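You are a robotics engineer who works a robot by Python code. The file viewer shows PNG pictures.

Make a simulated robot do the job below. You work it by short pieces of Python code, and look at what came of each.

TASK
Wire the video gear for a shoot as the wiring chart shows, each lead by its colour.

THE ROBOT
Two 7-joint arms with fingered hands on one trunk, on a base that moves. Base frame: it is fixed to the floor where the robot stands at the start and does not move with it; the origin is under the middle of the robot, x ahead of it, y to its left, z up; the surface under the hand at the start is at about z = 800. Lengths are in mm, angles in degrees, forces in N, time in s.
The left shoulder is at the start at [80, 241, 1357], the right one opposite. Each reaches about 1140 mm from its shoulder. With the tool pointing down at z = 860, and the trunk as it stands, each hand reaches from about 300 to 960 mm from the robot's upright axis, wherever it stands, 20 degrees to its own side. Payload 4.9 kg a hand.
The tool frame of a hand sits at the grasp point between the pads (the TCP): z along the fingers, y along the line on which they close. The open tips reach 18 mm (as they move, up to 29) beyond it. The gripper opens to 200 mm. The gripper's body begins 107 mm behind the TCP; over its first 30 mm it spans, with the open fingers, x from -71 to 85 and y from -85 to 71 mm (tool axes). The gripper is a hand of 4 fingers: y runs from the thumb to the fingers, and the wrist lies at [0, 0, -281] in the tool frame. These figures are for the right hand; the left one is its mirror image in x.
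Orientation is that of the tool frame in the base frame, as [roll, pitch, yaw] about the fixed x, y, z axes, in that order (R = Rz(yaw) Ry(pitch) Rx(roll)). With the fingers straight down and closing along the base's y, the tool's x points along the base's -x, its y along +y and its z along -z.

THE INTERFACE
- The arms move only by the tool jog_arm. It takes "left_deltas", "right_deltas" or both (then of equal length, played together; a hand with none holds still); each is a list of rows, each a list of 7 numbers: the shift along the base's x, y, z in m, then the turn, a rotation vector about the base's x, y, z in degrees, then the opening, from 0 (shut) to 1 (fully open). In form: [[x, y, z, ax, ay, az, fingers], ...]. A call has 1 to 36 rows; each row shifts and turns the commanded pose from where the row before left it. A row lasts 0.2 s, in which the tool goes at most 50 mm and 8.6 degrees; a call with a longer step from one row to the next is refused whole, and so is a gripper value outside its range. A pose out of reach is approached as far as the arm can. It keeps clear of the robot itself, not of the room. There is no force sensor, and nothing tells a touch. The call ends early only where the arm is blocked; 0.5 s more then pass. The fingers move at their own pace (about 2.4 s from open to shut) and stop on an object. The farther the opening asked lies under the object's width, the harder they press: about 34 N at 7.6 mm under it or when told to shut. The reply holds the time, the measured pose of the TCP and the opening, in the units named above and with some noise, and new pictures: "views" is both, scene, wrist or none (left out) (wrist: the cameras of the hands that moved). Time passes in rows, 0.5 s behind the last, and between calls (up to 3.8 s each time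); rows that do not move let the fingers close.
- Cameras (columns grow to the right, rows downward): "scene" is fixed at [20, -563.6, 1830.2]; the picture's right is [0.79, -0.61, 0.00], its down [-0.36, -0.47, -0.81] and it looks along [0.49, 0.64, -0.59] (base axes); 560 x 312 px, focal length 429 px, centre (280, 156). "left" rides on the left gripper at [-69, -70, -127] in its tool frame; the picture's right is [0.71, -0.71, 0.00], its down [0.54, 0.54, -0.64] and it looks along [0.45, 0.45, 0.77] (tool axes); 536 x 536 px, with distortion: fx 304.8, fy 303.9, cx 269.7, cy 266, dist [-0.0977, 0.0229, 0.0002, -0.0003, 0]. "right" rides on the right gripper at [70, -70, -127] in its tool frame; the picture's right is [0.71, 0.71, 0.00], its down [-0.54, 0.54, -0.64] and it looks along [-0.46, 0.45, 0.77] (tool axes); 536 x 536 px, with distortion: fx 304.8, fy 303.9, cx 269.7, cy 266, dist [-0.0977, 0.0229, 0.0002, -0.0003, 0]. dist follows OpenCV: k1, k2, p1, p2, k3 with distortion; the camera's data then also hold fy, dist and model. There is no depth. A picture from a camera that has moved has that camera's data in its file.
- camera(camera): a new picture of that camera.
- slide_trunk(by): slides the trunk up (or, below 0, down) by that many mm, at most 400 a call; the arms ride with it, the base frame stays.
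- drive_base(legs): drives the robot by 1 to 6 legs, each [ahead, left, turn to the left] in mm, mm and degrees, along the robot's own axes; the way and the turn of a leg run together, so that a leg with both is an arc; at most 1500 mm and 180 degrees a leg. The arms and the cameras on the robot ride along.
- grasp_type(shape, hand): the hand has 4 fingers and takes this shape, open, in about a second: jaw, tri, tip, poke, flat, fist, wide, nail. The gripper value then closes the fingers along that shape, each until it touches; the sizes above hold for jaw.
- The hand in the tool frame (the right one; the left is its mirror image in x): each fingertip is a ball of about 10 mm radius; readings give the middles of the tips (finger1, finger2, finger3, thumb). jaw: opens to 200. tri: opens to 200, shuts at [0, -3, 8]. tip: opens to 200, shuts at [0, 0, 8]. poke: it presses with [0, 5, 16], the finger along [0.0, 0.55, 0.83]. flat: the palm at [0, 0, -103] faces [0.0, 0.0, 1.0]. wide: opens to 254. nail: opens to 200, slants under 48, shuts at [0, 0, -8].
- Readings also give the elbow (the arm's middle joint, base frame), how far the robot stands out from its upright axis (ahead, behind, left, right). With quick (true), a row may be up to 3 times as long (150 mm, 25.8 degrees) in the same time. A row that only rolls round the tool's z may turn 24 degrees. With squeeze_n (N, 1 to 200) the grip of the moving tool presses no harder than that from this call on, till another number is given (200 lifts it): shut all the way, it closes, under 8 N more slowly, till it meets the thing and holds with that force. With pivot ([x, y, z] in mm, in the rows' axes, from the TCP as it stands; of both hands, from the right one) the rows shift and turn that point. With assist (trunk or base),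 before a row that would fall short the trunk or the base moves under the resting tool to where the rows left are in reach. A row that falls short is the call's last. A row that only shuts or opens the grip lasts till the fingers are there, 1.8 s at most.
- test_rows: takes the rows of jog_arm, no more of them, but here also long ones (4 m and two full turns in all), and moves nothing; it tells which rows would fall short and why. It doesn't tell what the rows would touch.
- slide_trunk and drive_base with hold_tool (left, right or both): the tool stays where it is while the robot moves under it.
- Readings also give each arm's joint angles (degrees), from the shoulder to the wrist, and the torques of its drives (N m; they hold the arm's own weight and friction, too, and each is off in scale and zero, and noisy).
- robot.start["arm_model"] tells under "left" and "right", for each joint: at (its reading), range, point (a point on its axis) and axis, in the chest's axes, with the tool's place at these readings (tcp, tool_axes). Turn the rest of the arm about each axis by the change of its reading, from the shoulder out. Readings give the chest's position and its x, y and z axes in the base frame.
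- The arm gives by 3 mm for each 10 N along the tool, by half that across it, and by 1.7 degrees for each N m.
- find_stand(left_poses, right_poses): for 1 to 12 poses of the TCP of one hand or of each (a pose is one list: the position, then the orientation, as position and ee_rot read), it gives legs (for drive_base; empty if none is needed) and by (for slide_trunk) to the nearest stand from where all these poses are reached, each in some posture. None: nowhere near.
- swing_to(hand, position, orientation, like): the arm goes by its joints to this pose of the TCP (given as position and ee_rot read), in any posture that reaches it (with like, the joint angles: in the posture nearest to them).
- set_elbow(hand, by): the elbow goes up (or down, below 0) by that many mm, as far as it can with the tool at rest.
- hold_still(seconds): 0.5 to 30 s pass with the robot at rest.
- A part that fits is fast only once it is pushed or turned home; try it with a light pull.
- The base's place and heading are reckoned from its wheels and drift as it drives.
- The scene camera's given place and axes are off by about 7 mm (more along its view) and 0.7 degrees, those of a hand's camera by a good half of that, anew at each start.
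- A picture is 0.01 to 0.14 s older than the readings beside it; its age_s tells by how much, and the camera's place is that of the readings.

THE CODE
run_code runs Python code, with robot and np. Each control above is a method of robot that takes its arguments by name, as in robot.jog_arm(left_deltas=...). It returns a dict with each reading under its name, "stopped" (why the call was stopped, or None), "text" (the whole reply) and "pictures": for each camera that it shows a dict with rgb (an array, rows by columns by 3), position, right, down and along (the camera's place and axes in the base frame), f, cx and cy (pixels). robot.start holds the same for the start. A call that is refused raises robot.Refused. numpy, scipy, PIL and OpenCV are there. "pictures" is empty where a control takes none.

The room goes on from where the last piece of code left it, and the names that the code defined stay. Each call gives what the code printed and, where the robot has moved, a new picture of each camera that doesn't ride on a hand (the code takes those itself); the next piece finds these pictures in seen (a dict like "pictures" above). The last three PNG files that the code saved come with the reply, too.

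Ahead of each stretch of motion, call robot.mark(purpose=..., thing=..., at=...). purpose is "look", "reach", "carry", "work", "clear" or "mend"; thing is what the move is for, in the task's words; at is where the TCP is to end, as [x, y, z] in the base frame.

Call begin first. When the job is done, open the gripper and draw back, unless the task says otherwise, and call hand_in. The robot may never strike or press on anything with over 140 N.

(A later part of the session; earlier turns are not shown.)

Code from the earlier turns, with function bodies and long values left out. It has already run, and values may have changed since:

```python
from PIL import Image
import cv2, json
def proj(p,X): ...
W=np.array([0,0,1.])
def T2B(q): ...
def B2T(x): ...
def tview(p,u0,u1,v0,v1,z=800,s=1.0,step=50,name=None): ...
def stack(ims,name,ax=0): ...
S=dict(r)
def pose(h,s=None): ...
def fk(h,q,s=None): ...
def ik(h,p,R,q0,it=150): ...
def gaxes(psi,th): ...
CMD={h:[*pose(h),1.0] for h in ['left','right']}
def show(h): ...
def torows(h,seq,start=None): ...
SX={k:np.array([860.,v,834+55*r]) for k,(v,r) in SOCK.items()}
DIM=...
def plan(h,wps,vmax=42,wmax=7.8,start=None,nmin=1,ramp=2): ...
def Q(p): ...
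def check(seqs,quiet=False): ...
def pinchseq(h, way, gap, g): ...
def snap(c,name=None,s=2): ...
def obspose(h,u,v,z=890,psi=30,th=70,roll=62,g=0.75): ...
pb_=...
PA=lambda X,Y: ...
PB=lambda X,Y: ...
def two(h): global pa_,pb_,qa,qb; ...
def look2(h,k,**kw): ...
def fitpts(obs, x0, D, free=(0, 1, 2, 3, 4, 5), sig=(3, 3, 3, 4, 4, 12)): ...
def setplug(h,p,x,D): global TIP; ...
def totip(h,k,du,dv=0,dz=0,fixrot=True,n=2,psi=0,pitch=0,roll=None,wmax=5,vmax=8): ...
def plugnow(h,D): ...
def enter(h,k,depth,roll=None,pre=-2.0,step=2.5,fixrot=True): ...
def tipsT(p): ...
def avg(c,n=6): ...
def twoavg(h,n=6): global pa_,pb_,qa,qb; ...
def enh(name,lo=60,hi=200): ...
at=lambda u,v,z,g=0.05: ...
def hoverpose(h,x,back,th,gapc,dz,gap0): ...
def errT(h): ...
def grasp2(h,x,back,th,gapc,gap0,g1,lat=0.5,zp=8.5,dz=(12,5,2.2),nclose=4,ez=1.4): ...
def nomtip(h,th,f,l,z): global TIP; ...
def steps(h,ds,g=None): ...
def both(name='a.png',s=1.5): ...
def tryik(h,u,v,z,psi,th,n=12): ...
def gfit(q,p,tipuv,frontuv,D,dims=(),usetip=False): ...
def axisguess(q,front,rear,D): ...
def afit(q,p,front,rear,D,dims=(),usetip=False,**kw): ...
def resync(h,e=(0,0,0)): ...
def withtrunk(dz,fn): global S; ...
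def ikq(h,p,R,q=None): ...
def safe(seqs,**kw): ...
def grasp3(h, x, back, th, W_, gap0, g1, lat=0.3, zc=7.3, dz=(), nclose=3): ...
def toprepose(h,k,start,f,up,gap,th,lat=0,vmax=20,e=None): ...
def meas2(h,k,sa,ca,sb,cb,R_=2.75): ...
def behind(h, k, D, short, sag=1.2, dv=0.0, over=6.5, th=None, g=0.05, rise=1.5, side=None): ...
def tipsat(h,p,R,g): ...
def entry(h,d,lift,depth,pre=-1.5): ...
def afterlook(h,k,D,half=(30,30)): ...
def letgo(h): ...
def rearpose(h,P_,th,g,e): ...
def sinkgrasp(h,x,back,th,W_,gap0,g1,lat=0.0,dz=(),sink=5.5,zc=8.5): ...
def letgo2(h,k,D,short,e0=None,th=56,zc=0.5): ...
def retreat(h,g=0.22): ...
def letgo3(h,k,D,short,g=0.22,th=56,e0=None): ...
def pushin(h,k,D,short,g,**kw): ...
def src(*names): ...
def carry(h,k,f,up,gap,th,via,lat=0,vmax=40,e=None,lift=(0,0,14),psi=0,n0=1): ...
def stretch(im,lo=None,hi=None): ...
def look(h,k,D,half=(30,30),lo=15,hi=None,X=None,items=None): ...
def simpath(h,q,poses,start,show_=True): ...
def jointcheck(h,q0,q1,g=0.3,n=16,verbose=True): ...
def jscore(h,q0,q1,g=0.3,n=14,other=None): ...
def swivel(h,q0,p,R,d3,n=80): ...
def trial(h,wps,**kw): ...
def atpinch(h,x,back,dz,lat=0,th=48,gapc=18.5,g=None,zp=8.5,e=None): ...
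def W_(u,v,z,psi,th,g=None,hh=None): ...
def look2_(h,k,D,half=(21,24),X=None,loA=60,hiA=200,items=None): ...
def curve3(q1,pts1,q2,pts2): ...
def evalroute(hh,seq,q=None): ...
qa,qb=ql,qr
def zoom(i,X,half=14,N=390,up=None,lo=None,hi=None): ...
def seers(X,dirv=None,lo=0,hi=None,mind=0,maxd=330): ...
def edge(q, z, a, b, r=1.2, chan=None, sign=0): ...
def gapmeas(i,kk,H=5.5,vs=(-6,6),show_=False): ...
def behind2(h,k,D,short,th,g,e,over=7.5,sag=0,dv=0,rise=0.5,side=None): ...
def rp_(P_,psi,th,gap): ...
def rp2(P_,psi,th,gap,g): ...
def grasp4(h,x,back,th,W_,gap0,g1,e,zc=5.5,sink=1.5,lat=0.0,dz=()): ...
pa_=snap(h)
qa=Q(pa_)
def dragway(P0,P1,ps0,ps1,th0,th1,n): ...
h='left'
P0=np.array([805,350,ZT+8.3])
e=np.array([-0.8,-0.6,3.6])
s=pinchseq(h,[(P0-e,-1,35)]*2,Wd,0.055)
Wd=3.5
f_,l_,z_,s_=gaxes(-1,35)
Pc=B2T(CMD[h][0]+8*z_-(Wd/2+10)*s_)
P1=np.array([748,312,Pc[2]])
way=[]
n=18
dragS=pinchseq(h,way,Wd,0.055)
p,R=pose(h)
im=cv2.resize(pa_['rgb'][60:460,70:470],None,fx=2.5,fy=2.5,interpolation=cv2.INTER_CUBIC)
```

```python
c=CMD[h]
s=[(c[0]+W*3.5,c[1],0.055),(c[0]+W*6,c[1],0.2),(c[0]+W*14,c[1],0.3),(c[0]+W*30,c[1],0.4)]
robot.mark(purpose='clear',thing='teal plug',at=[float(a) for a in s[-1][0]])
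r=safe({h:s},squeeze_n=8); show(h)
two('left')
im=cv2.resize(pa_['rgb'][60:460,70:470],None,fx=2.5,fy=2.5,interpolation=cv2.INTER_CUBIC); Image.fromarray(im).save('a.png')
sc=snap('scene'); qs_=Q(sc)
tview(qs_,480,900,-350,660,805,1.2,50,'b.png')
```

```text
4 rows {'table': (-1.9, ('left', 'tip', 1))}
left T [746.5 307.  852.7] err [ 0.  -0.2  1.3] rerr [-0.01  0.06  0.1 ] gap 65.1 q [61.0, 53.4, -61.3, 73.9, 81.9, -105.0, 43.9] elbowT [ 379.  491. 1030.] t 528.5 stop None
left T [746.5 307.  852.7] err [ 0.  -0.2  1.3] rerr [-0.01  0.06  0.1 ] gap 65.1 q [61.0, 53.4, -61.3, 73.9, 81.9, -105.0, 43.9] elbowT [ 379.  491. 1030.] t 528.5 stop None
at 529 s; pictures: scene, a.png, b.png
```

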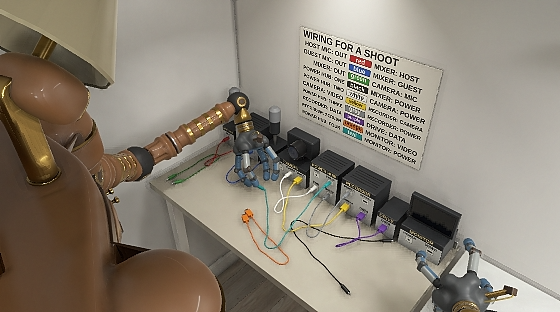

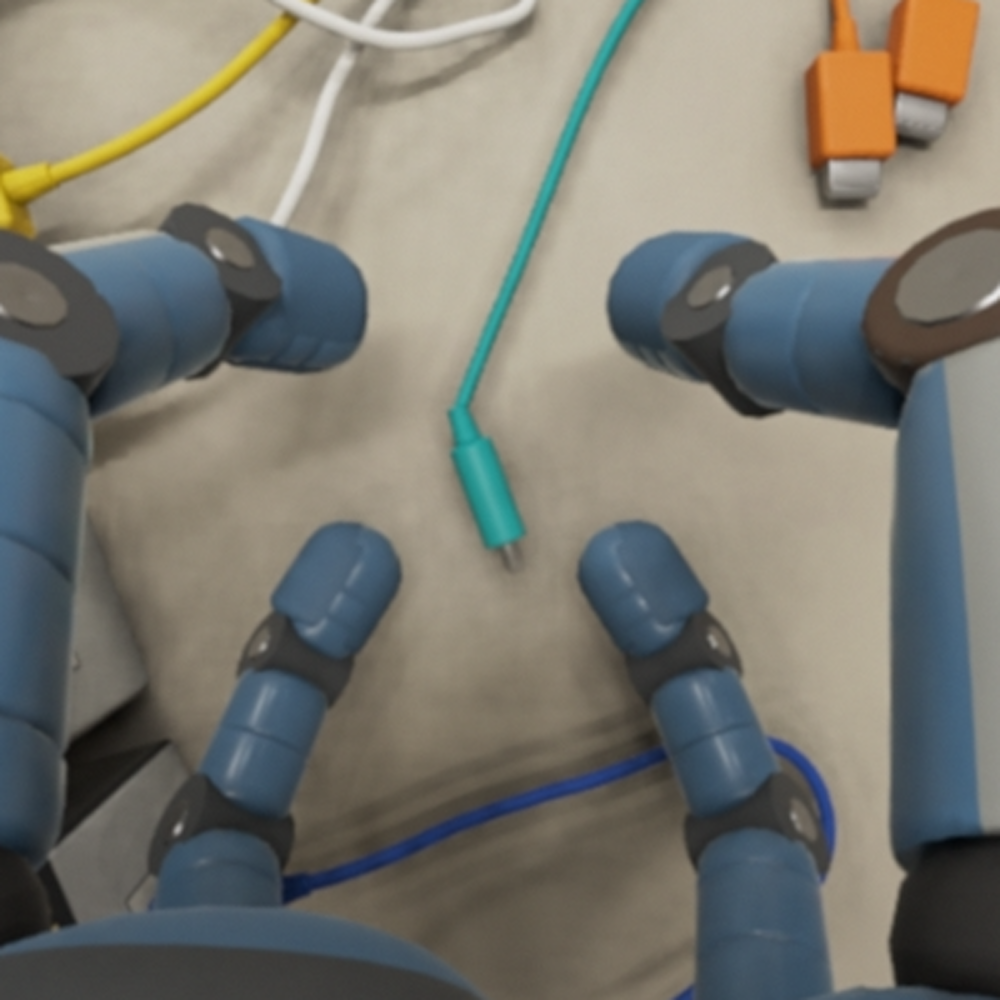

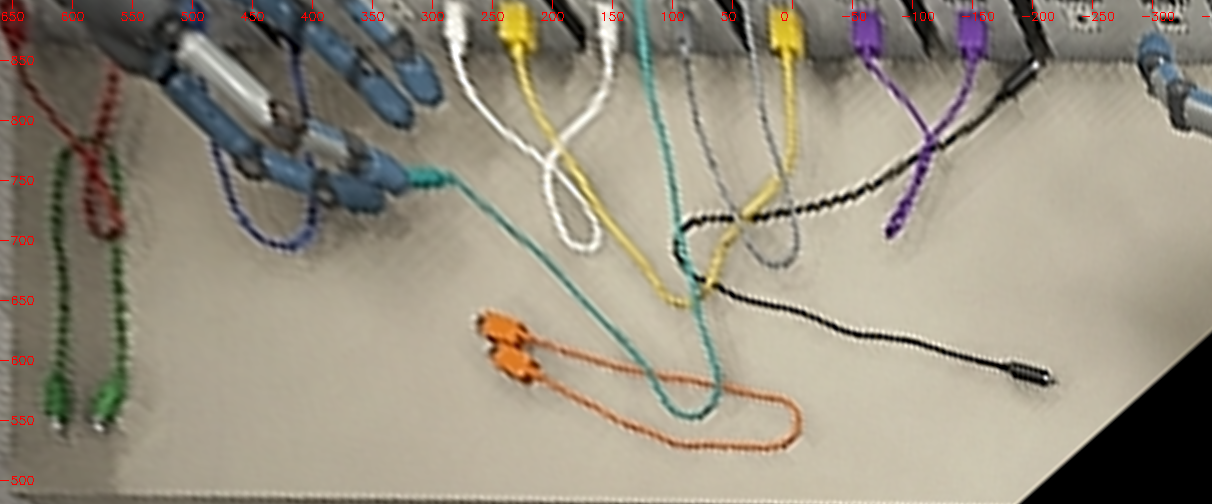

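```python
D=DIM['barrel']
x,_=afit(qa,pa_,(70+506/2.5,60+543/2.5),(70+472/2.5,60+442/2.5),D)
xT=x.copy()
print(B2T(fk('right',np.array(S['right_joint angles']))[2]).round())
for ps in (x[3],x[3]-10,x[3]-20):
  for th in (42,48):
    xx=x.copy(); xx[3]=ps
    p,R,g=hoverpose('right',xx,22.8,th,11.7,0,17)
    for q0 in ([-25,91,-143,51,2,21,-112],[10,20,-20,60,-60,-60,-60],[10,50,-70,60,-60,-40,-60]):
        q,e=ik('right',p,R,q0); print(round(ps),th,round(e,1),q.round(),B2T(fk('right',q)[2][3]).round())
```

```text
[747.9 325.6 806.4  92.2   0.    0. ] {} 0.14
[[  36. -251. 1391.]
 [  36. -251. 1281.]
 [  70. -377. 1249.]
 [ 183. -658. 1161.]
 [ 308. -641. 1103.]
 [ 543. -525. 1005.]
 [ 600. -492.  981.]]
92 42 0.2 [ -25.   85. -136.   34.   -3.   43. -127.] [ 455. -104. 1210.]
92 42 0.0 [-48.  60.  40.  34.   8. -78.  55.] [ 370.  -22. 1086.]
92 42 38.1 [ -23.   90. -146.   48. -156.  -33.   34.] [ 466. -126. 1245.]
92 48 0.2 [ -22.   82. -130.   36.   -2.   42. -133.] [ 460. -128. 1195.]
92 48 0.0 [-48.  59.  43.  36.  12. -78.  51.] [ 366.  -28. 1073.]
92 48 0.0 [ -26.   86. -147.   36. -159.  -43.   39.] [ 456. -106. 1213.]
82 42 0.0 [ -23.   90. -140.   49.   -0.   27. -119.] [ 466. -124. 1250.]
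82 42 0.0 [-55.  54.  42.  49.   6. -78.  64.] [ 325.   -3. 1043.]
82 42 0.0 [ -15.   78. -107.   49.  -56.   35.  -93.] [ 466. -172. 1178.]
82 48 0.0 [ -18.   87. -133.   51.   -0.   25. -126.] [ 472. -156. 1229.]
82 48 0.0 [-56.  52.  46.  51.  11. -77.  60.] [ 316.   -6. 1030.]
82 48 0.2 [-11.  68. -89.  51. -74.  38. -93.] [ 451. -201. 1116.]
72 42 0.0 [ -24.   94. -144.   58.    3.   15. -110.] [ 466. -121. 1280.]
72 42 0.0 [-60.  50.  44.  58.   4. -75.  74.] [ 289.    9. 1016.]
72 42 0.0 [ -21.   92. -136.   58.  -20.   16.  -94.] [ 471. -140. 1264.]
72 48 0.3 [ -18.   90. -136.   61.    2.   10. -119.] [ 475. -160. 1255.]
72 48 0.1 [-62.  48.  48.  61.   9. -74.  70.] [ 277.    7. 1003.]
72 48 0.1 [ -14.   87. -126.   61.  -34.   12.  -91.] [ 477. -182. 1230.]
at 529 s; pictures: none, as the robot has not moved
```

```python
xx=xT.copy(); xx[3]=89
hv=hoverpose('right',xx,22.8,42,11.7,26,30)
sR=plan('right',[W_(745,-300,960,22,56,0.3,hh='right'),W_(700,-60,1000,48,46,0.3,hh='right'),W_(728,190,930,80,42,hv[2],hh='right'),hv],vmax=42,wmax=7.5)
pL=obspose('left',680,440,1010,psi=35,th=58,roll=35,g=0.4)
sL=plan('left',[W_(725,340,930,-90,38,0.4,hh='left'),W_(690,410,990,-55,50,0.4,hh='left'),pL],vmax=30,wmax=7)
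print(len(sR),len(sL))
n=max(len(sR),len(sL))
b=check({'right':sR+[sR[-1]]*(n-len(sR)),'left':sL+[sL[-1]]*(n-len(sL))})
r=evalroute('right',sR); print(r[:3]); print(np.array(r[3]).round()[::2])
r=evalroute('left',sL); print(r[:3]); print(np.array(r[3]).round()[::2])
print(robot.test_rows(right_deltas=torows('right',sR))['text'][:600])
print(robot.test_rows(left_deltas=torows('left',sL))['text'][:600])
```

```text
25 17
check 25 rows ikerr 0.2 {'wall': (27.5, ('left', 'wrist', 11)), 'back': (162.0, ('left', 'wrist', 0)), 'table': (18.4, ('right', 'tip', 24)), 'dev': (30.0, ('left', 'guest', 'pip', 0)), 'arms': (101.4, ('tip', 'pip', 24))} {'right': [-21.0, 88.0, -131.0, 43.0, -12.0, 37.0, -118.0], 'left': [90.0, 28.0, -44.0, 117.0, 71.0, -91.0, 134.0]}
(np.float64(0.1), -32, 3)
[[  64.   78. -113.   96.   -6.    3.  -87.]
 [  62.   85. -117.  101.  -10.   -3.  -90.]
 [  57.   93. -121.  106.  -13.  -10.  -94.]
 [  52.  102. -126.  111.  -13.  -18.  -97.]
 [  45.  110. -131.  115.  -11.  -23. -101.]
 [  38.  115. -131.  116.   -8.  -20. -102.]
 [  30.  119. -132.  116.   -5.  -14. -103.]
 [  21.  121. -133.  113.   -3.   -8. -103.]
 [  12.  117. -135.  104.   -5.   -1. -105.]
 [   4.  112. -135.   93.   -8.    9. -108.]
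 [  -5.  105. -134.   78.  -10.   20. -111.]
 [ -13.   96. -133.   62.  -12.   28. -114.]
 [ -21.   88. -131.   43.  -12.   37. -118.]]
(np.float64(0.2), 548, 10)
[[  62.   53.  -60.   74.   82. -105.   46.]
 [  68.   51.  -57.   84.   84. -105.   60.]
 [  74.   48.  -54.   92.   84. -103.   70.]
 [  80.   43.  -52.   99.   83. -100.   79.]
 [  84.   39.  -49.  105.   81.  -97.   89.]
 [  86.   36.  -47.  108.   79.  -95.  100.]
 [  88.   33.  -46.  111.   77.  -93.  112.]
 [  89.   30.  -45.  114.   74.  -92.  124.]
 [  90.   28.  -44.  117.   71.  -91.  134.]]
every row is in reach
right fingertips at the last pose, as now bent (base frame): [[735.0, 490.0, 886.0], [749.0, 402.0, 805.0], [631.0, 385.0, 805.0], [617.0, 472.0, 886.0]]
every row is in reach
left fingertips at the last pose, as now bent (base frame): [[625.0, 587.0, 1014.0], [581.0, 564.0, 967.0], [577.0, 505.0, 1000.0], [620.0, 528.0, 1048.0]]
at 529 s; pictures: scene
```

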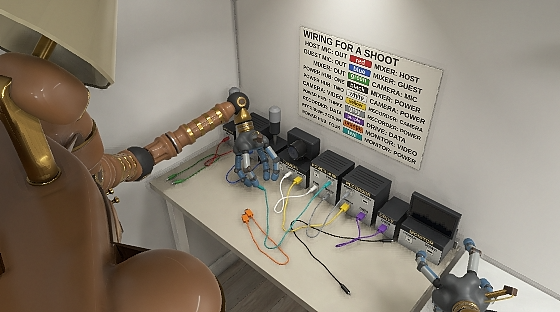

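```python
pL=obspose('left',695,420,1010,psi=35,th=58,roll=35,g=0.4)
sL=plan('left',[W_(730,318,930,-90,36,0.4,hh='left'),W_(705,380,990,-55,48,0.4,hh='left'),pL],vmax=30,wmax=7)
robot.mark(purpose='reach',thing='teal plug for the monitor POWER socket',at=[float(a) for a in hv[0]])
r=safe({'right':sR,'left':sL},squeeze_n=20); show('right'); show('left')
h='right'; two(h); both()
```

```text
25 rows {}
right T [745.7 311.5 852.1] err [-1.9  2.3  0.4] rerr [ 0.33  0.16 -0.12] gap 51.4 q [-19.8, 88.3, -129.2, 46.7, -15.1, 35.3, -116.9] elbowT [ 470. -143. 1243.] t 534.9 stop None
left T [ 694.4  422.  1010.7] err [-0.6  2.   0.7] rerr [ 0.02  0.12 -0.15] gap 80.0 q [90.6, 28.4, -48.1, 118.0, 70.0, -88.5, 136.2] elbowT [186. 453. 902.] t 534.9 stop None
right T [745.7 311.5 852.1] err [-1.9  2.3  0.4] rerr [ 0.33  0.16 -0.12] gap 51.4 q [-19.8, 88.3, -129.2, 46.7, -15.1, 35.3, -116.9] elbowT [ 470. -143. 1243.] t 534.9 stop None
left T [ 694.4  422.  1010.7] err [-0.6  2.   0.7] rerr [ 0.02  0.12 -0.15] gap 80.0 q [90.6, 28.4, -48.1, 118.0, 70.0, -88.5, 136.2] elbowT [186. 453. 902.] t 534.9 stop None
at 535 s; pictures: scene, a.png
```

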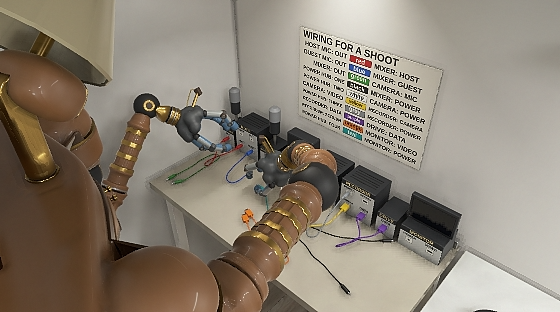

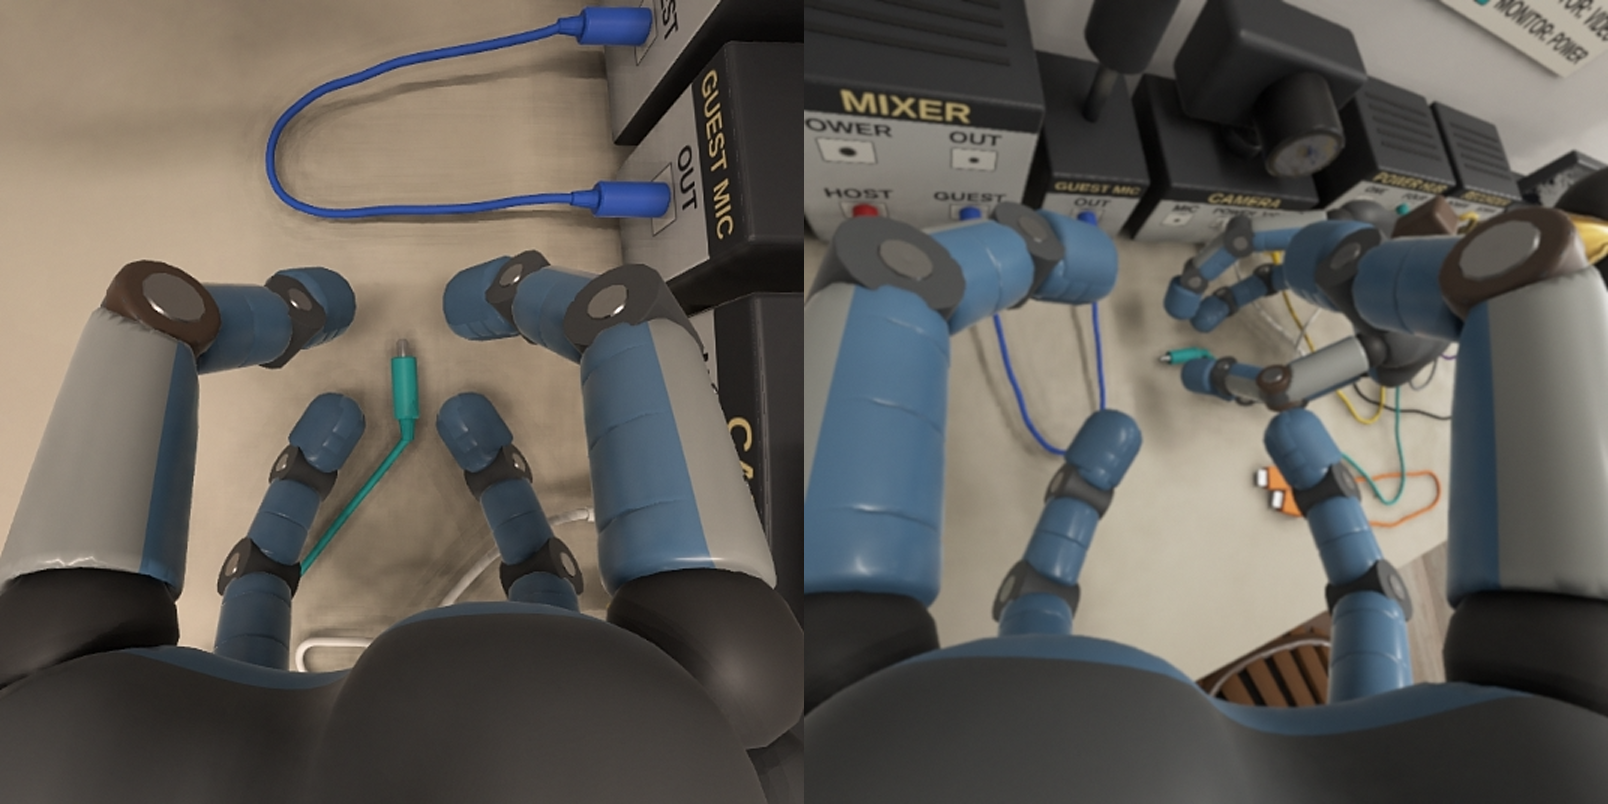

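```python
x,_=afit(qa,pa_,(404/1.5,358/1.5),(407/1.5,420/1.5),D)
assert abs(x[0]-748)<5 and abs(x[1]-326)<6 and abs(x[3]-92)<5
s=grasp3(h,x,22.8,42,11.7,17,0.04,dz=(15,8,3),nclose=4)
robot.mark(purpose='reach',thing='teal plug for the monitor POWER socket',at=[float(a) for a in s[-1][0]])
r=safe({h:s},squeeze_n=20); show(h); print(S['right_fingertips'])
two(h); 
stack([cv2.resize(pa_['rgb'][150:380,150:400],None,fx=3.4,fy=3.4,interpolation=cv2.INTER_CUBIC),cv2.resize(pb_['rgb'][150:380,170:420],None,fx=3.4,fy=3.4,interpolation=cv2.INTER_CUBIC)],'a.png',1)
```

```text
[746.9 326.2 806.4  91.8   0.    0. ] {} 0.26
7 rows {'table': (-1.9, ('right', 'tip', 2))}
right T [748.3 306.4 824.8] err [-0.8 -1.1  0.8] rerr [ 0.13  0.15 -0.11] gap 14.5 q [-21.8, 83.7, -127.0, 38.6, -15.8, 40.7, -121.7] elbowT [ 464. -129. 1206.] t 536.7 stop None
right T [748.3 306.4 824.8] err [-0.8 -1.1  0.8] rerr [ 0.13  0.15 -0.11] gap 14.5 q [-21.8, 83.7, -127.0, 38.6, -15.8, 40.7, -121.7] elbowT [ 464. -129. 1206.] t 536.7 stop None
[[8.7, 0.2, 4.0], [2.7, 13.5, 5.9], [-13.5, -4.5, 6.0], [-0.5, -10.2, 5.6]]
at 537 s; pictures: scene, a.png
```

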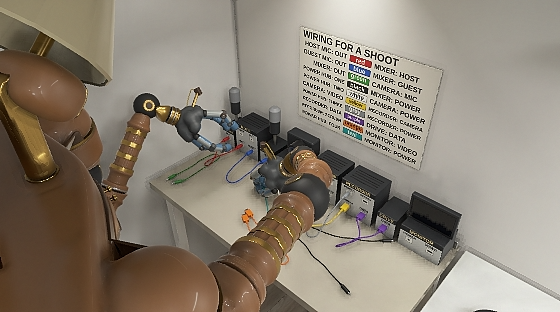

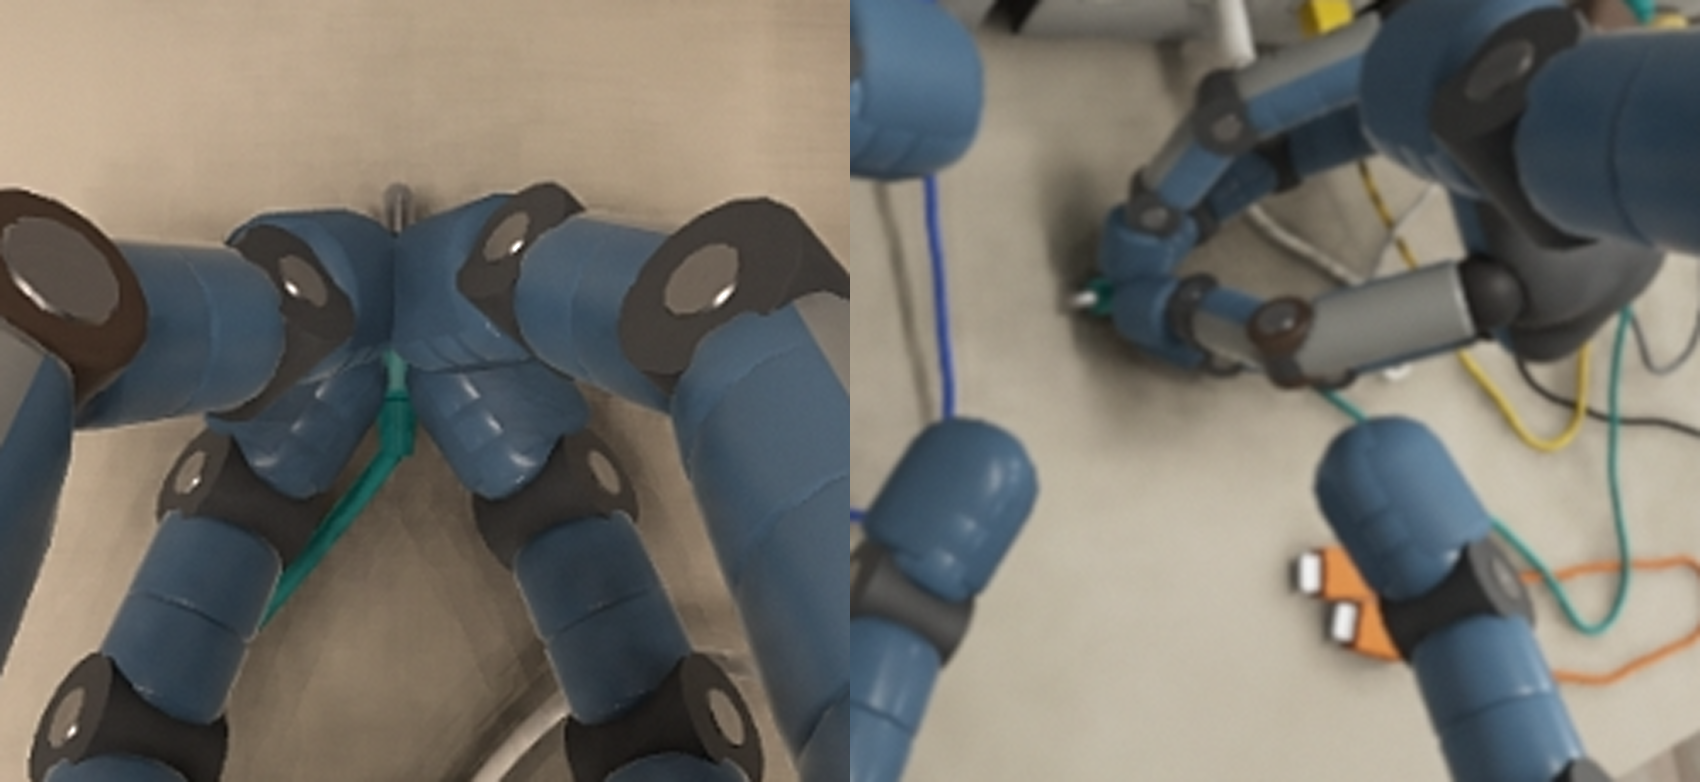

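```python
s=steps(h,[(0,-0.5,6),(-1,-3,16),(-3,-8,32)])
robot.mark(purpose='carry',thing='teal plug to the monitor POWER socket',at=[float(a) for a in T2B(SX['m_power']+[-35,0,11])])
r=safe({h:s},squeeze_n=20); show(h); print(S['right_fingertips'])
two(h); 
stack([cv2.resize(pa_['rgb'][150:380,150:400],None,fx=3.4,fy=3.4,interpolation=cv2.INTER_CUBIC),cv2.resize(pb_['rgb'][150:380,170:420],None,fx=3.4,fy=3.4,interpolation=cv2.INTER_CUBIC)],'a.png',1)
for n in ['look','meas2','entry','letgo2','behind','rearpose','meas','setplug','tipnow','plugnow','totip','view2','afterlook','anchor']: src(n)
print({k:np.round(v,1).tolist() for k,v in SX.items()})
```

```text
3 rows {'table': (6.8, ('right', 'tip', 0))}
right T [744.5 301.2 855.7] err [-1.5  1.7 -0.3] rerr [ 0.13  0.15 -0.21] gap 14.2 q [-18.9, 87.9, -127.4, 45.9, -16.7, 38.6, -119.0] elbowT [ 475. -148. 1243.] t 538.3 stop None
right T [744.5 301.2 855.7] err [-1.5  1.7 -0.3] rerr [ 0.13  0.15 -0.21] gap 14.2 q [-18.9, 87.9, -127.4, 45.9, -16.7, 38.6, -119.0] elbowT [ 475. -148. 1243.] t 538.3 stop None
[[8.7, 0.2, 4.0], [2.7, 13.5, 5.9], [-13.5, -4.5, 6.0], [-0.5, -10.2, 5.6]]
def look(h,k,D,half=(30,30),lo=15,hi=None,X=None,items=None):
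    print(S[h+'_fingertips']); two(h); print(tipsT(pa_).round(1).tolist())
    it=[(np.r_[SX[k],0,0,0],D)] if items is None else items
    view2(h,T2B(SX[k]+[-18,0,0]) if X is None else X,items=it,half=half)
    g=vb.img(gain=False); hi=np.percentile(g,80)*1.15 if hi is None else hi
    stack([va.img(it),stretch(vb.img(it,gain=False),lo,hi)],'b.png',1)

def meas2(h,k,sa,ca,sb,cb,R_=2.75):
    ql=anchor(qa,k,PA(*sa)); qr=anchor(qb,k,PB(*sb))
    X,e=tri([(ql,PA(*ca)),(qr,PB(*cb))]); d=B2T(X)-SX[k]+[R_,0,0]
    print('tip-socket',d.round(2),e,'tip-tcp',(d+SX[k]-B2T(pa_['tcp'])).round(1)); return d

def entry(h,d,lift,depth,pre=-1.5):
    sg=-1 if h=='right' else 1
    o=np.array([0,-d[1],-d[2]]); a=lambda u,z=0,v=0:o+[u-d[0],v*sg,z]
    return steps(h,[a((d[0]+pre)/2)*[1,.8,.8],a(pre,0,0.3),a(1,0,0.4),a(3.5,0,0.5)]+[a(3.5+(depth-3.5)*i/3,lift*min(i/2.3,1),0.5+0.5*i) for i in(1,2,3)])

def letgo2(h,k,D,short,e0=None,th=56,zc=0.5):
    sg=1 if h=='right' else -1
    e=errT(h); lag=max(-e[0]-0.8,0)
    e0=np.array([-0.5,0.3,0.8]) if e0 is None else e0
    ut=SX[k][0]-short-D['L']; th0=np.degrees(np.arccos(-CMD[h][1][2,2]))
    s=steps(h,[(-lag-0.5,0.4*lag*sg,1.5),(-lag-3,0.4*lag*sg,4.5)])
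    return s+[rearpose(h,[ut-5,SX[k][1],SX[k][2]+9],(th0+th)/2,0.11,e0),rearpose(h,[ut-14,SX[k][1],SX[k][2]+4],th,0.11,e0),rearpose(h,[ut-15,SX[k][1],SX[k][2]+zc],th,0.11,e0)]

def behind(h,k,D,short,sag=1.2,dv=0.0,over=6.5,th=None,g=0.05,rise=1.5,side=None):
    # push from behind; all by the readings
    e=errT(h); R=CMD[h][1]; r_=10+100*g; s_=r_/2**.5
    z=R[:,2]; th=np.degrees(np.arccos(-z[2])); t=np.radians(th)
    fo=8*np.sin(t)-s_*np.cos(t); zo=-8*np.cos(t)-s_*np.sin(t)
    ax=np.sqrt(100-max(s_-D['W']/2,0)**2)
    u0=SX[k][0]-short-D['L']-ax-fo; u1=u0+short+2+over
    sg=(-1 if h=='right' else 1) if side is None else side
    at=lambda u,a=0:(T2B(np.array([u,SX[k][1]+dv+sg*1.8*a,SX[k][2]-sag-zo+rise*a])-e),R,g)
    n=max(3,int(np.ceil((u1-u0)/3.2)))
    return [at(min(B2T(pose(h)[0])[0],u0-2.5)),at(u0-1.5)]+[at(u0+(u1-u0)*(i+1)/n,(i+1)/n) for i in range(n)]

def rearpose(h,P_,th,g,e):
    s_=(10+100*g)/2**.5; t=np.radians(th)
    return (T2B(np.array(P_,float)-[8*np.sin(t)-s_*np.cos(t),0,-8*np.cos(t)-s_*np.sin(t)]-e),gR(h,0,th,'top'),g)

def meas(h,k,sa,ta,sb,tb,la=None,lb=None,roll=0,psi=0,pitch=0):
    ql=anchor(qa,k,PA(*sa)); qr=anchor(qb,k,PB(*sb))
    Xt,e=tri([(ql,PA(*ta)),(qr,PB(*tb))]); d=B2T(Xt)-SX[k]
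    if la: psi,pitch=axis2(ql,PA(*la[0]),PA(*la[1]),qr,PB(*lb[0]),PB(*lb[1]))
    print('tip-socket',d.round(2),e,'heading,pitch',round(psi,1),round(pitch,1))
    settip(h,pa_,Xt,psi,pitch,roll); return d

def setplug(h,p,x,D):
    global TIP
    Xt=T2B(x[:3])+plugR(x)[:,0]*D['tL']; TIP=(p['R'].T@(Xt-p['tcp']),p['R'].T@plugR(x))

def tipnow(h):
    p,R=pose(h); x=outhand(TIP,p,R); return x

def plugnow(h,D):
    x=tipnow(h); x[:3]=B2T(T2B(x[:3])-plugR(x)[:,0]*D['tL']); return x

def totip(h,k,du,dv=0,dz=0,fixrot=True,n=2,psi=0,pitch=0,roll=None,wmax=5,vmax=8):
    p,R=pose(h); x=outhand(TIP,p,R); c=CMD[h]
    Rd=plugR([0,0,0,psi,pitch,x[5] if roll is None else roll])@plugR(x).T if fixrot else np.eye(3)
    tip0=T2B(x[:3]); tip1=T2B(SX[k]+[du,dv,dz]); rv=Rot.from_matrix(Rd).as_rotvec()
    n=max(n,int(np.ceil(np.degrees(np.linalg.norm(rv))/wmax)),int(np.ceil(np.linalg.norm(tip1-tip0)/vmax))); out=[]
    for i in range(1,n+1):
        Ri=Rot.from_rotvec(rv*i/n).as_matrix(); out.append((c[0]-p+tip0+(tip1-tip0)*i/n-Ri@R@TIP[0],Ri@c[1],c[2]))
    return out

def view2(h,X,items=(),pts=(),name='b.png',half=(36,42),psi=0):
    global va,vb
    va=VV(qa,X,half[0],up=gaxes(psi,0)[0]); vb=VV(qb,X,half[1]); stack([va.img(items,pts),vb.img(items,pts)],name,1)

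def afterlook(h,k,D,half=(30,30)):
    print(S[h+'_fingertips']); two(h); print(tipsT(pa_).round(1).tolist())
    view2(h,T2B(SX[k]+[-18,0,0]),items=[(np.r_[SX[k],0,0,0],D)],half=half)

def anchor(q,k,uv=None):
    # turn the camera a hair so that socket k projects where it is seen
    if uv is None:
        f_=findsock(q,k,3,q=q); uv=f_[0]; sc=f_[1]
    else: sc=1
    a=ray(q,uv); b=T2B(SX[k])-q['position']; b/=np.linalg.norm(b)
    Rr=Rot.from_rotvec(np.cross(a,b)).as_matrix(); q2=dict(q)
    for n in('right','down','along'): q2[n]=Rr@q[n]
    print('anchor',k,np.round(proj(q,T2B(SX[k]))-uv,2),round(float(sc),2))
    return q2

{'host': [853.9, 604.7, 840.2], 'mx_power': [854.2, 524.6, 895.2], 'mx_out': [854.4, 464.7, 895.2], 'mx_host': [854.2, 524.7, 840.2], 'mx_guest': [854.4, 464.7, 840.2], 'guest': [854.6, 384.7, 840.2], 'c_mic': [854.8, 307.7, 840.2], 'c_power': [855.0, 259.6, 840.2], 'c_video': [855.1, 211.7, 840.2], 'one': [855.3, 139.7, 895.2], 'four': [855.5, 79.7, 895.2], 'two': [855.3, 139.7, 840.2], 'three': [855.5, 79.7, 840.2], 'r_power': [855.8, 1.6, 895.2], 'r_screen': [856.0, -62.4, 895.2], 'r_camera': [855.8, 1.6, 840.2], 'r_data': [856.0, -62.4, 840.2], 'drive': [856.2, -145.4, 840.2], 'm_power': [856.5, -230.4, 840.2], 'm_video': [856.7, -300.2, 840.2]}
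at 539 s; pictures: scene, a.png
```

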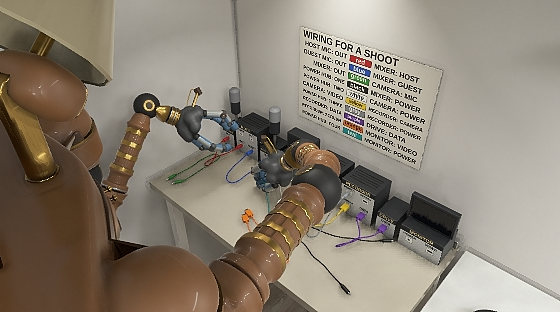

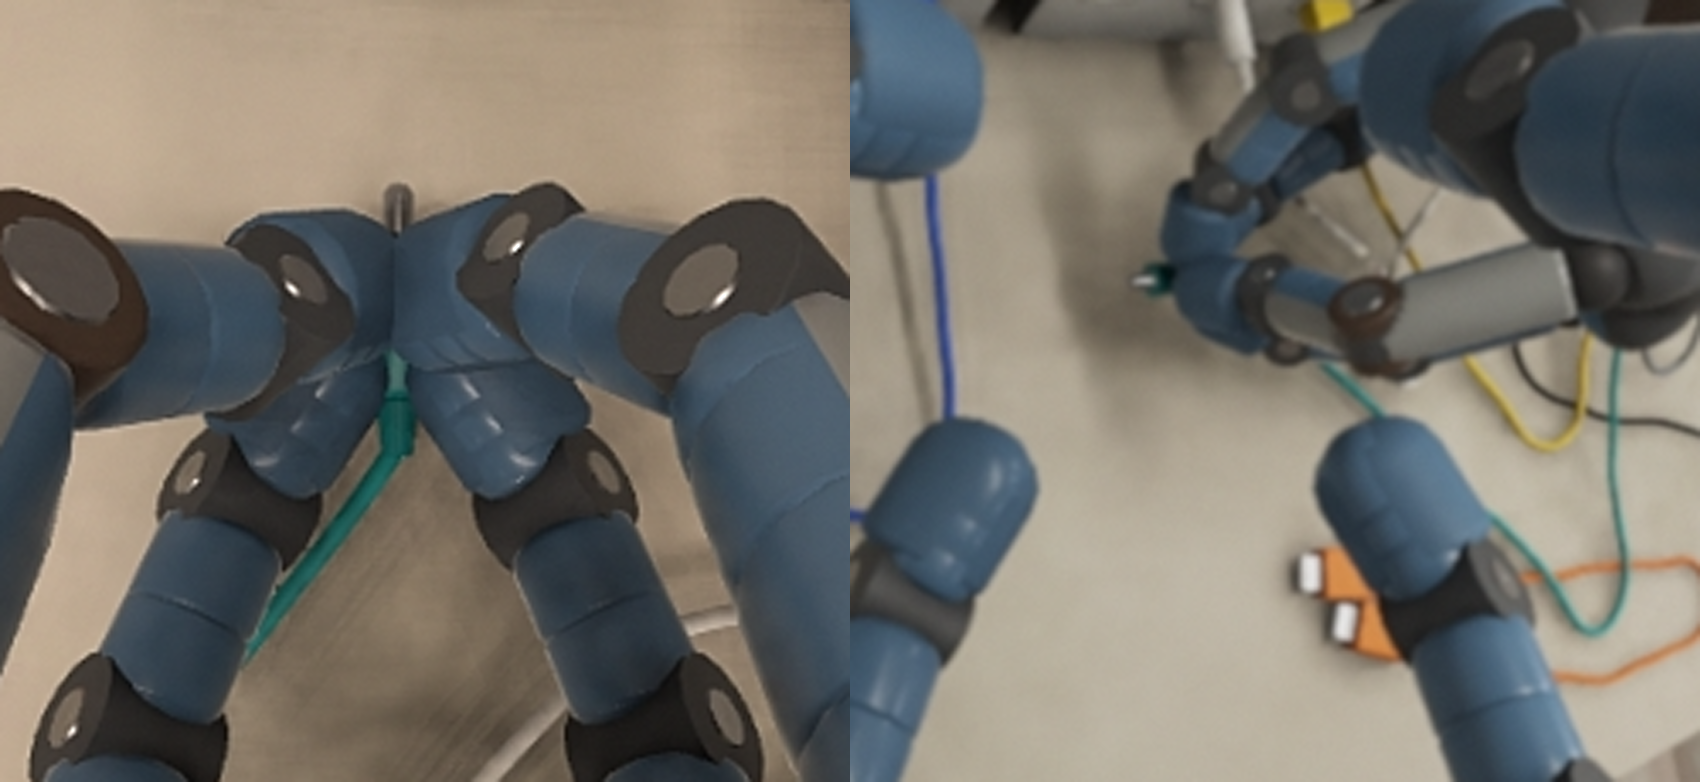

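```python
k='m_power'
sR=carry(h,k,29,-11,6,42,[((732,215,935),0.14),((715,70,1010),0.42),((730,-110,975),0.75),((785,-215,885),1.0)],e=np.array([-0.8,0.3,0.3]),lift=(-2,-12,18),n0=1,vmax=38)
oL=obspose('left',772,-62,928)
print(tipsat('left',*oL))
sL=[CMD['left']]*7+plan('left',[obspose('left',700,300,1030,psi=33,th=63,roll=48,g=0.75),obspose('left',735,60,1000),oL],vmax=34)
print(len(sR),len(sL))
n=max(len(sR),len(sL))
b=check({'right':sR+[sR[-1]]*(n-len(sR)),'left':sL+[sL[-1]]*(n-len(sL))})
r=evalroute('right',sR); print(r[:3]); print(np.array(r[3]).round()[::3])
r=evalroute('left',sL); print(r[:3]); print(np.array(r[3]).round()[::3])
```

```text
[[ 745. -140.  949.]
 [ 742.  -73.  849.]
 [ 812.    9.  902.]
 [ 815.  -58. 1002.]]
21 24
check 24 rows ikerr 0.3 {'wall': (61.3, ('left', 'wrist', 0)), 'back': (150.0, ('right', 'tip', 20)), 'table': (27.8, ('right', 'tip', 23)), 'dev': (11.0, ('right', 'mon', 'tip', 20)), 'arms': (29.3, ('tip', 'palm', 23))} {'right': [19.0, 103.0, -138.0, 96.0, 35.0, -36.0, -114.0], 'left': [-74.0, 13.0, 71.0, 117.0, 14.0, -55.0, 172.0]}
(np.float64(0.1), 94, 0)
[[ -17.   90. -127.   48.  -17.   39. -119.]
 [  -7.  104. -133.   75.  -15.   20. -105.]
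 [  -0.  119. -139.   96.   -9.    3.  -93.]
 [  10.  123. -136.  109.   34.  -12. -127.]
 [  20.  120. -133.  114.   34.  -26. -121.]
 [  21.  112. -134.  109.   34.  -37. -114.]
 [  20.  104. -137.   98.   34.  -37. -113.]]
(np.float64(0.3), -39, 0)
[[ 90.  29. -48. 117.  69. -88. 136.]
 [ 90.  29. -48. 117.  69. -88. 136.]
 [ 90.  29. -48. 117.  69. -88. 136.]
 [ 87.  23. -50. 125.  63. -85. 151.]
 [ 81.  15. -54. 131.  52. -81. 163.]
 [ 74.   9. -59. 133.  39. -74. 172.]
 [-55.   6.  62. 131.  25. -70. 172.]
 [-72.  10.  72. 122.  17. -60. 172.]]
at 539 s; pictures: none, as the robot has not moved
```

```python
def camof(hh,p,R):
    o=np.array([-69,-70,-127.]) if hh=='left' else np.array([70,-70,-127.])
    ax=np.array([[0.71,-0.71,0],[0.54,0.54,-0.64],[0.45,0.45,0.77]]) if hh=='left' else np.array([[0.71,0.71,0],[-0.54,0.54,-0.64],[-0.46,0.45,0.77]])
    return p+R@o,(R@ax.T).T
def seen_at(hh,pose_,X):
    c,ax=camof(hh,pose_[0],pose_[1]); d=ax@(T2B(X)-c); return B2T(c).round(),(np.array([270,266])+304*d[:2]/d[2]).round(),round(np.linalg.norm(d))
print(seen_at('left',oL,SX[k]))
for psi,th,roll,u,v,z in[(45,65,35,772,-62,928),(45,70,45,772,-62,928),(50,70,50,775,-70,925),(55,68,45,775,-75,925),(45,60,30,772,-70,928),(60,70,50,775,-80,925)]:
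    o=obspose('left',u,v,z,psi=psi,th=th,roll=roll)
    s=plan('left',[obspose('left',700,300,1030,psi=(35+psi)/2,th=(58+th)/2,roll=(35+roll)/2,g=0.75),obspose('left',735,60,1000,psi=psi,th=th,roll=roll),o],vmax=34)
    r=evalroute('left',s); b=check({'right':[sR[-1]],'left':[s[-1]]},quiet=True)
    print((psi,th,roll),r[0],r[2],r[3][-1].round(),seen_at('left',o,SX[k]),tipsat('left',*o).tolist(),b['arms'],b['dev'])
```

```text
(array([ 726.,   65., 1015.]), array([289., 233.]), 367)
(45, 65, 35) 0.3 14 [ 51.  20. -65. 114.  34. -57. 158.] (array([ 754.,   35., 1055.]), array([311., 171.]), 356) [[714.0, -122.0, 911.0], [763.0, -32.0, 849.0], [841.0, -12.0, 938.0], [792.0, -103.0, 1000.0]] (44.2, ('tip', 'palm', 0)) (4.8, ('left', 'rec', 'tip', 0))
(45, 70, 45) 0.3 11 [ 53.  16. -65. 113.  37. -52. 161.] (array([ 753.,   54., 1037.]), array([293., 188.]), 361) [[717.0, -127.0, 925.0], [757.0, -47.0, 845.0], [837.0, -7.0, 925.0], [798.0, -88.0, 1005.0]] (37.7, ('tip', 'palm', 0)) (8.1, ('left', 'rec', 'tip', 0))
(50, 70, 50) 0.3 11 [ 52.  19. -63. 110.  44. -52. 161.] (array([ 770.,   53., 1028.]), array([279., 179.]), 351) [[717.0, -132.0, 929.0], [756.0, -58.0, 843.0], [843.0, -19.0, 915.0], [804.0, -93.0, 1002.0]] (33.0, ('tip', 'palm', 0)) (2.4, ('left', 'rec', 'tip', 0))
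(55, 68, 45) 0.3 18 [ 50.  23. -62. 108.  51. -54. 153.] (array([ 779.,   40., 1037.]), array([275., 163.]), 343) [[710.0, -130.0, 922.0], [761.0, -55.0, 843.0], [849.0, -32.0, 922.0], [798.0, -107.0, 1001.0]] (34.5, ('tip', 'palm', 0)) (-3.4, ('left', 'rec', 'tip', 0))
(45, 60, 30) 0.0 13 [ 48.  25. -65. 113.  32. -62. 159.] (array([ 759.,   12., 1066.]), array([319., 155.]), 345) [[711.0, -125.0, 905.0], [763.0, -30.0, 853.0], [843.0, -25.0, 943.0], [790.0, -119.0, 995.0]] (41.9, ('tip', 'base', 0)) (2.9, ('left', 'rec', 'tip', 0))
(60, 70, 50) 0.3 18 [ 50.  24. -61. 105.  59. -54. 150.] (array([ 791.,   42., 1028.]), array([257., 156.]), 338) [[707.0, -131.0, 929.0], [758.0, -65.0, 843.0], [851.0, -42.0, 915.0], [800.0, -108.0, 1002.0]] (33.0, ('tip', 'palm', 0)) (-5.3, ('left', 'rec', 'tip', 0))
at 539 s; pictures: none, as the robot has not moved
```

```python
oL=obspose('left',760,-58,928,psi=45,th=72,roll=48,g=0.7)
sL=[CMD['left']]*6+plan('left',[obspose('left',700,300,1030,psi=40,th=65,roll=42,g=0.7),obspose('left',725,60,1000,psi=45,th=72,roll=48,g=0.7),oL],vmax=34)
n=max(len(sR),len(sL))
b=check({'right':sR+[sR[-1]]*(n-len(sR)),'left':sL+[sL[-1]]*(n-len(sL))})
print(seen_at('left',oL,SX[k]),tipsat('left',*oL).tolist())
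r=safe({'right':sR,'left':sL},squeeze_n=20); show('right'); show('left')
look(h,k,D,half=(22,24),X=T2B(SX[k]+[-10,0,0]),items=[]); both()
```

```text
check 22 rows ikerr 0.3 {'wall': (61.3, ('left', 'wrist', 0)), 'back': (150.0, ('right', 'tip', 20)), 'table': (27.8, ('right', 'tip', 21)), 'dev': (11.0, ('right', 'mon', 'tip', 20)), 'arms': (43.4, ('tip', 'palm', 21))} {'right': [19.0, 103.0, -138.0, 96.0, 35.0, -36.0, -114.0], 'left': [57.0, 12.0, -66.0, 115.0, 38.0, -51.0, 160.0]}
(array([ 740.,   64., 1030.]), array([284., 184.]), 370) [[710.0, -121.0, 930.0], [745.0, -49.0, 850.0], [821.0, -6.0, 922.0], [786.0, -78.0, 1002.0]]
22 rows {}
right T [ 823.6 -230.9  850.2] err [ 1.3 -0.2 -0.7] rerr [ 0.22 -0.07  0.18] gap 14.2 q [27.2, 95.9, -125.6, 97.3, 36.1, -43.3, -128.6] elbowT [ 414. -495. 1301.] t 547.1 stop None
left T [760.3 -57.2 930.5] err [0.3 0.8 2.5] rerr [ 0.16  0.23 -0.04] gap 138.9 q [57.2, 11.2, -65.3, 116.1, 37.8, -52.5, 159.2] elbowT [217. 274. 848.] t 547.1 stop None
right T [ 823.6 -230.9  850.2] err [ 1.3 -0.2 -0.7] rerr [ 0.22 -0.07  0.18] gap 14.2 q [27.2, 95.9, -125.6, 97.3, 36.1, -43.3, -128.6] elbowT [ 414. -495. 1301.] t 547.1 stop None
left T [760.3 -57.2 930.5] err [0.3 0.8 2.5] rerr [ 0.16  0.23 -0.04] gap 138.9 q [57.2, 11.2, -65.3, 116.1, 37.8, -52.5, 159.2] elbowT [217. 274. 848.] t 547.1 stop None
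[[8.7, 0.2, 4.0], [3.8, 12.3, 6.0], [-12.3, -2.9, 5.8], [-0.5, -10.2, 5.6]]
[[830.8, -237.1, 851.2], [823.2, -242.2, 841.7], [822.5, -220.1, 841.5], [832.4, -223.3, 850.7]]
at 547 s; pictures: scene, b.png, a.png
```

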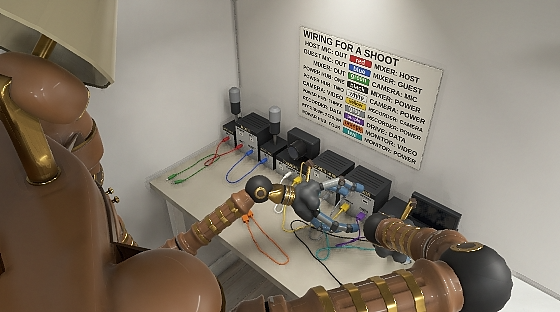

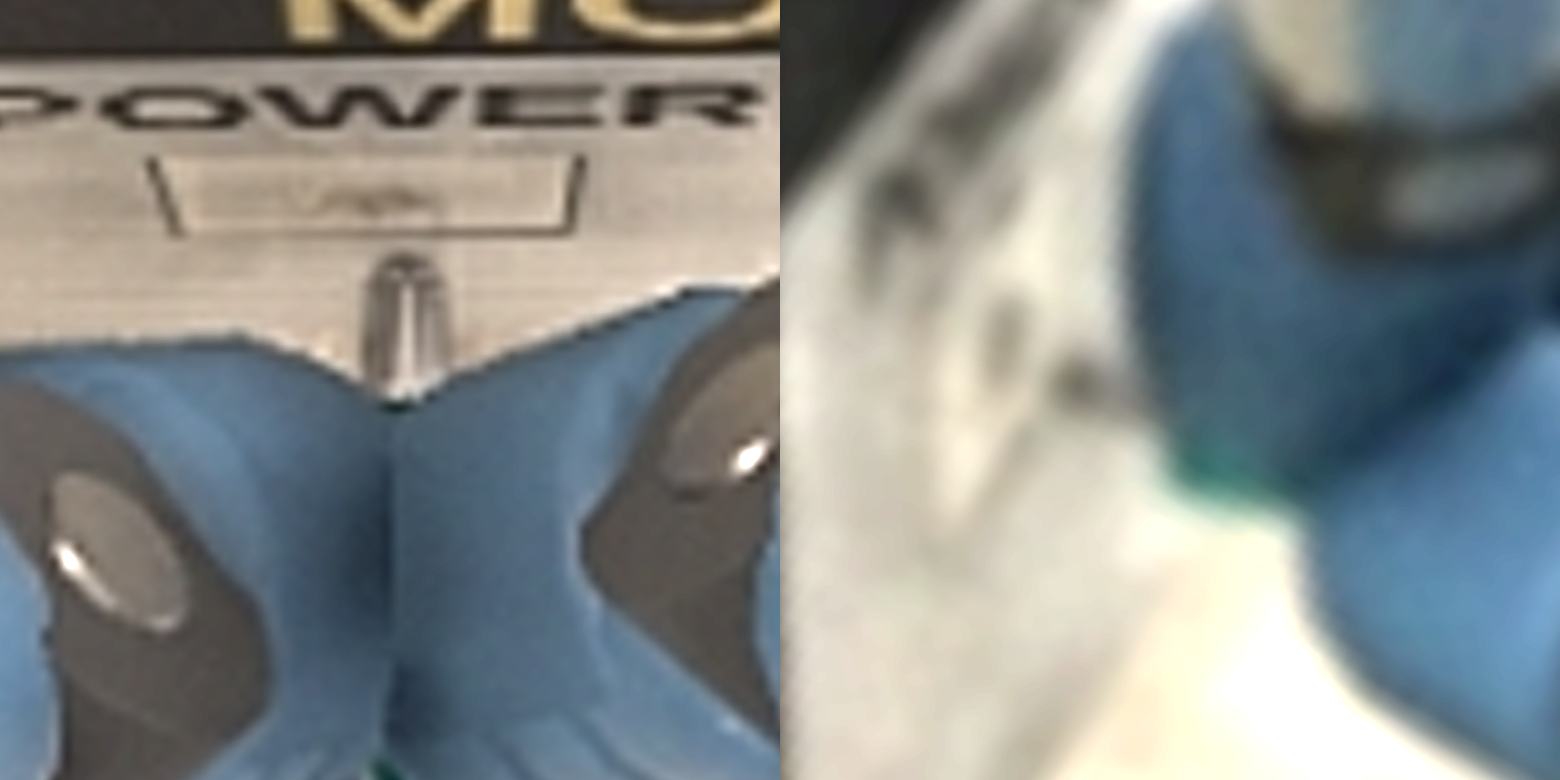

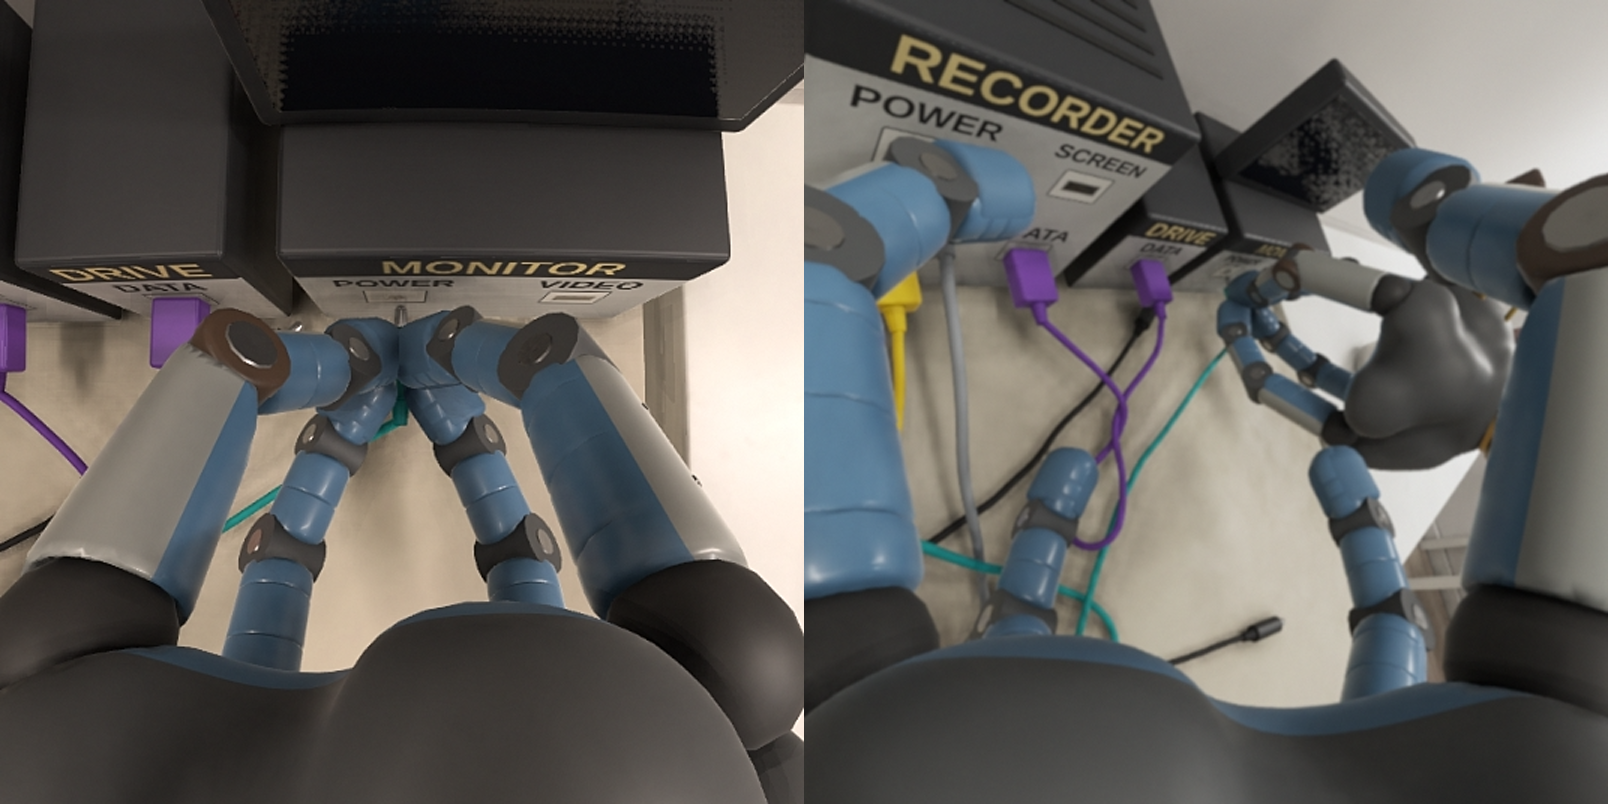

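```python
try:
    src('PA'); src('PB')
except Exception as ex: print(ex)
print(PA(372,198),PB(1003,340),proj(qa,T2B(SX[k])),proj(qb,T2B(SX[k])))
# average several pictures of the observer for less grain
ims=[snap('left')['rgb'].astype(float) for _ in range(4)]+[pb_['rgb'].astype(float)]
av=np.mean(ims,0); c0=PB(1040,370); x0,y0=int(c0[0])-20,int(c0[1])-20; print(x0,y0)
cr=av[y0:y0+40,x0:x0+40]; cr=np.clip((cr-40)/(170-40)*255,0,255).astype(np.uint8)
Image.fromarray(cv2.resize(cr,None,fx=22,fy=22,interpolation=cv2.INTER_CUBIC)).save('a.png')
d=meas2(h,k,(372,199),(407,296),(1003,340),(1086,385))
```

```text
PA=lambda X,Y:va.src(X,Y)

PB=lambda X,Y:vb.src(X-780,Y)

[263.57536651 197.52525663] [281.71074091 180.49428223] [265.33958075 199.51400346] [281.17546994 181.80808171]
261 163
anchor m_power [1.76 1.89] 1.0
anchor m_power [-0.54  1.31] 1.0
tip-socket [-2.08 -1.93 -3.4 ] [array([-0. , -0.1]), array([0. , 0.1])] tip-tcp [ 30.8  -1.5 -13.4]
at 550 s; pictures: a.png
```

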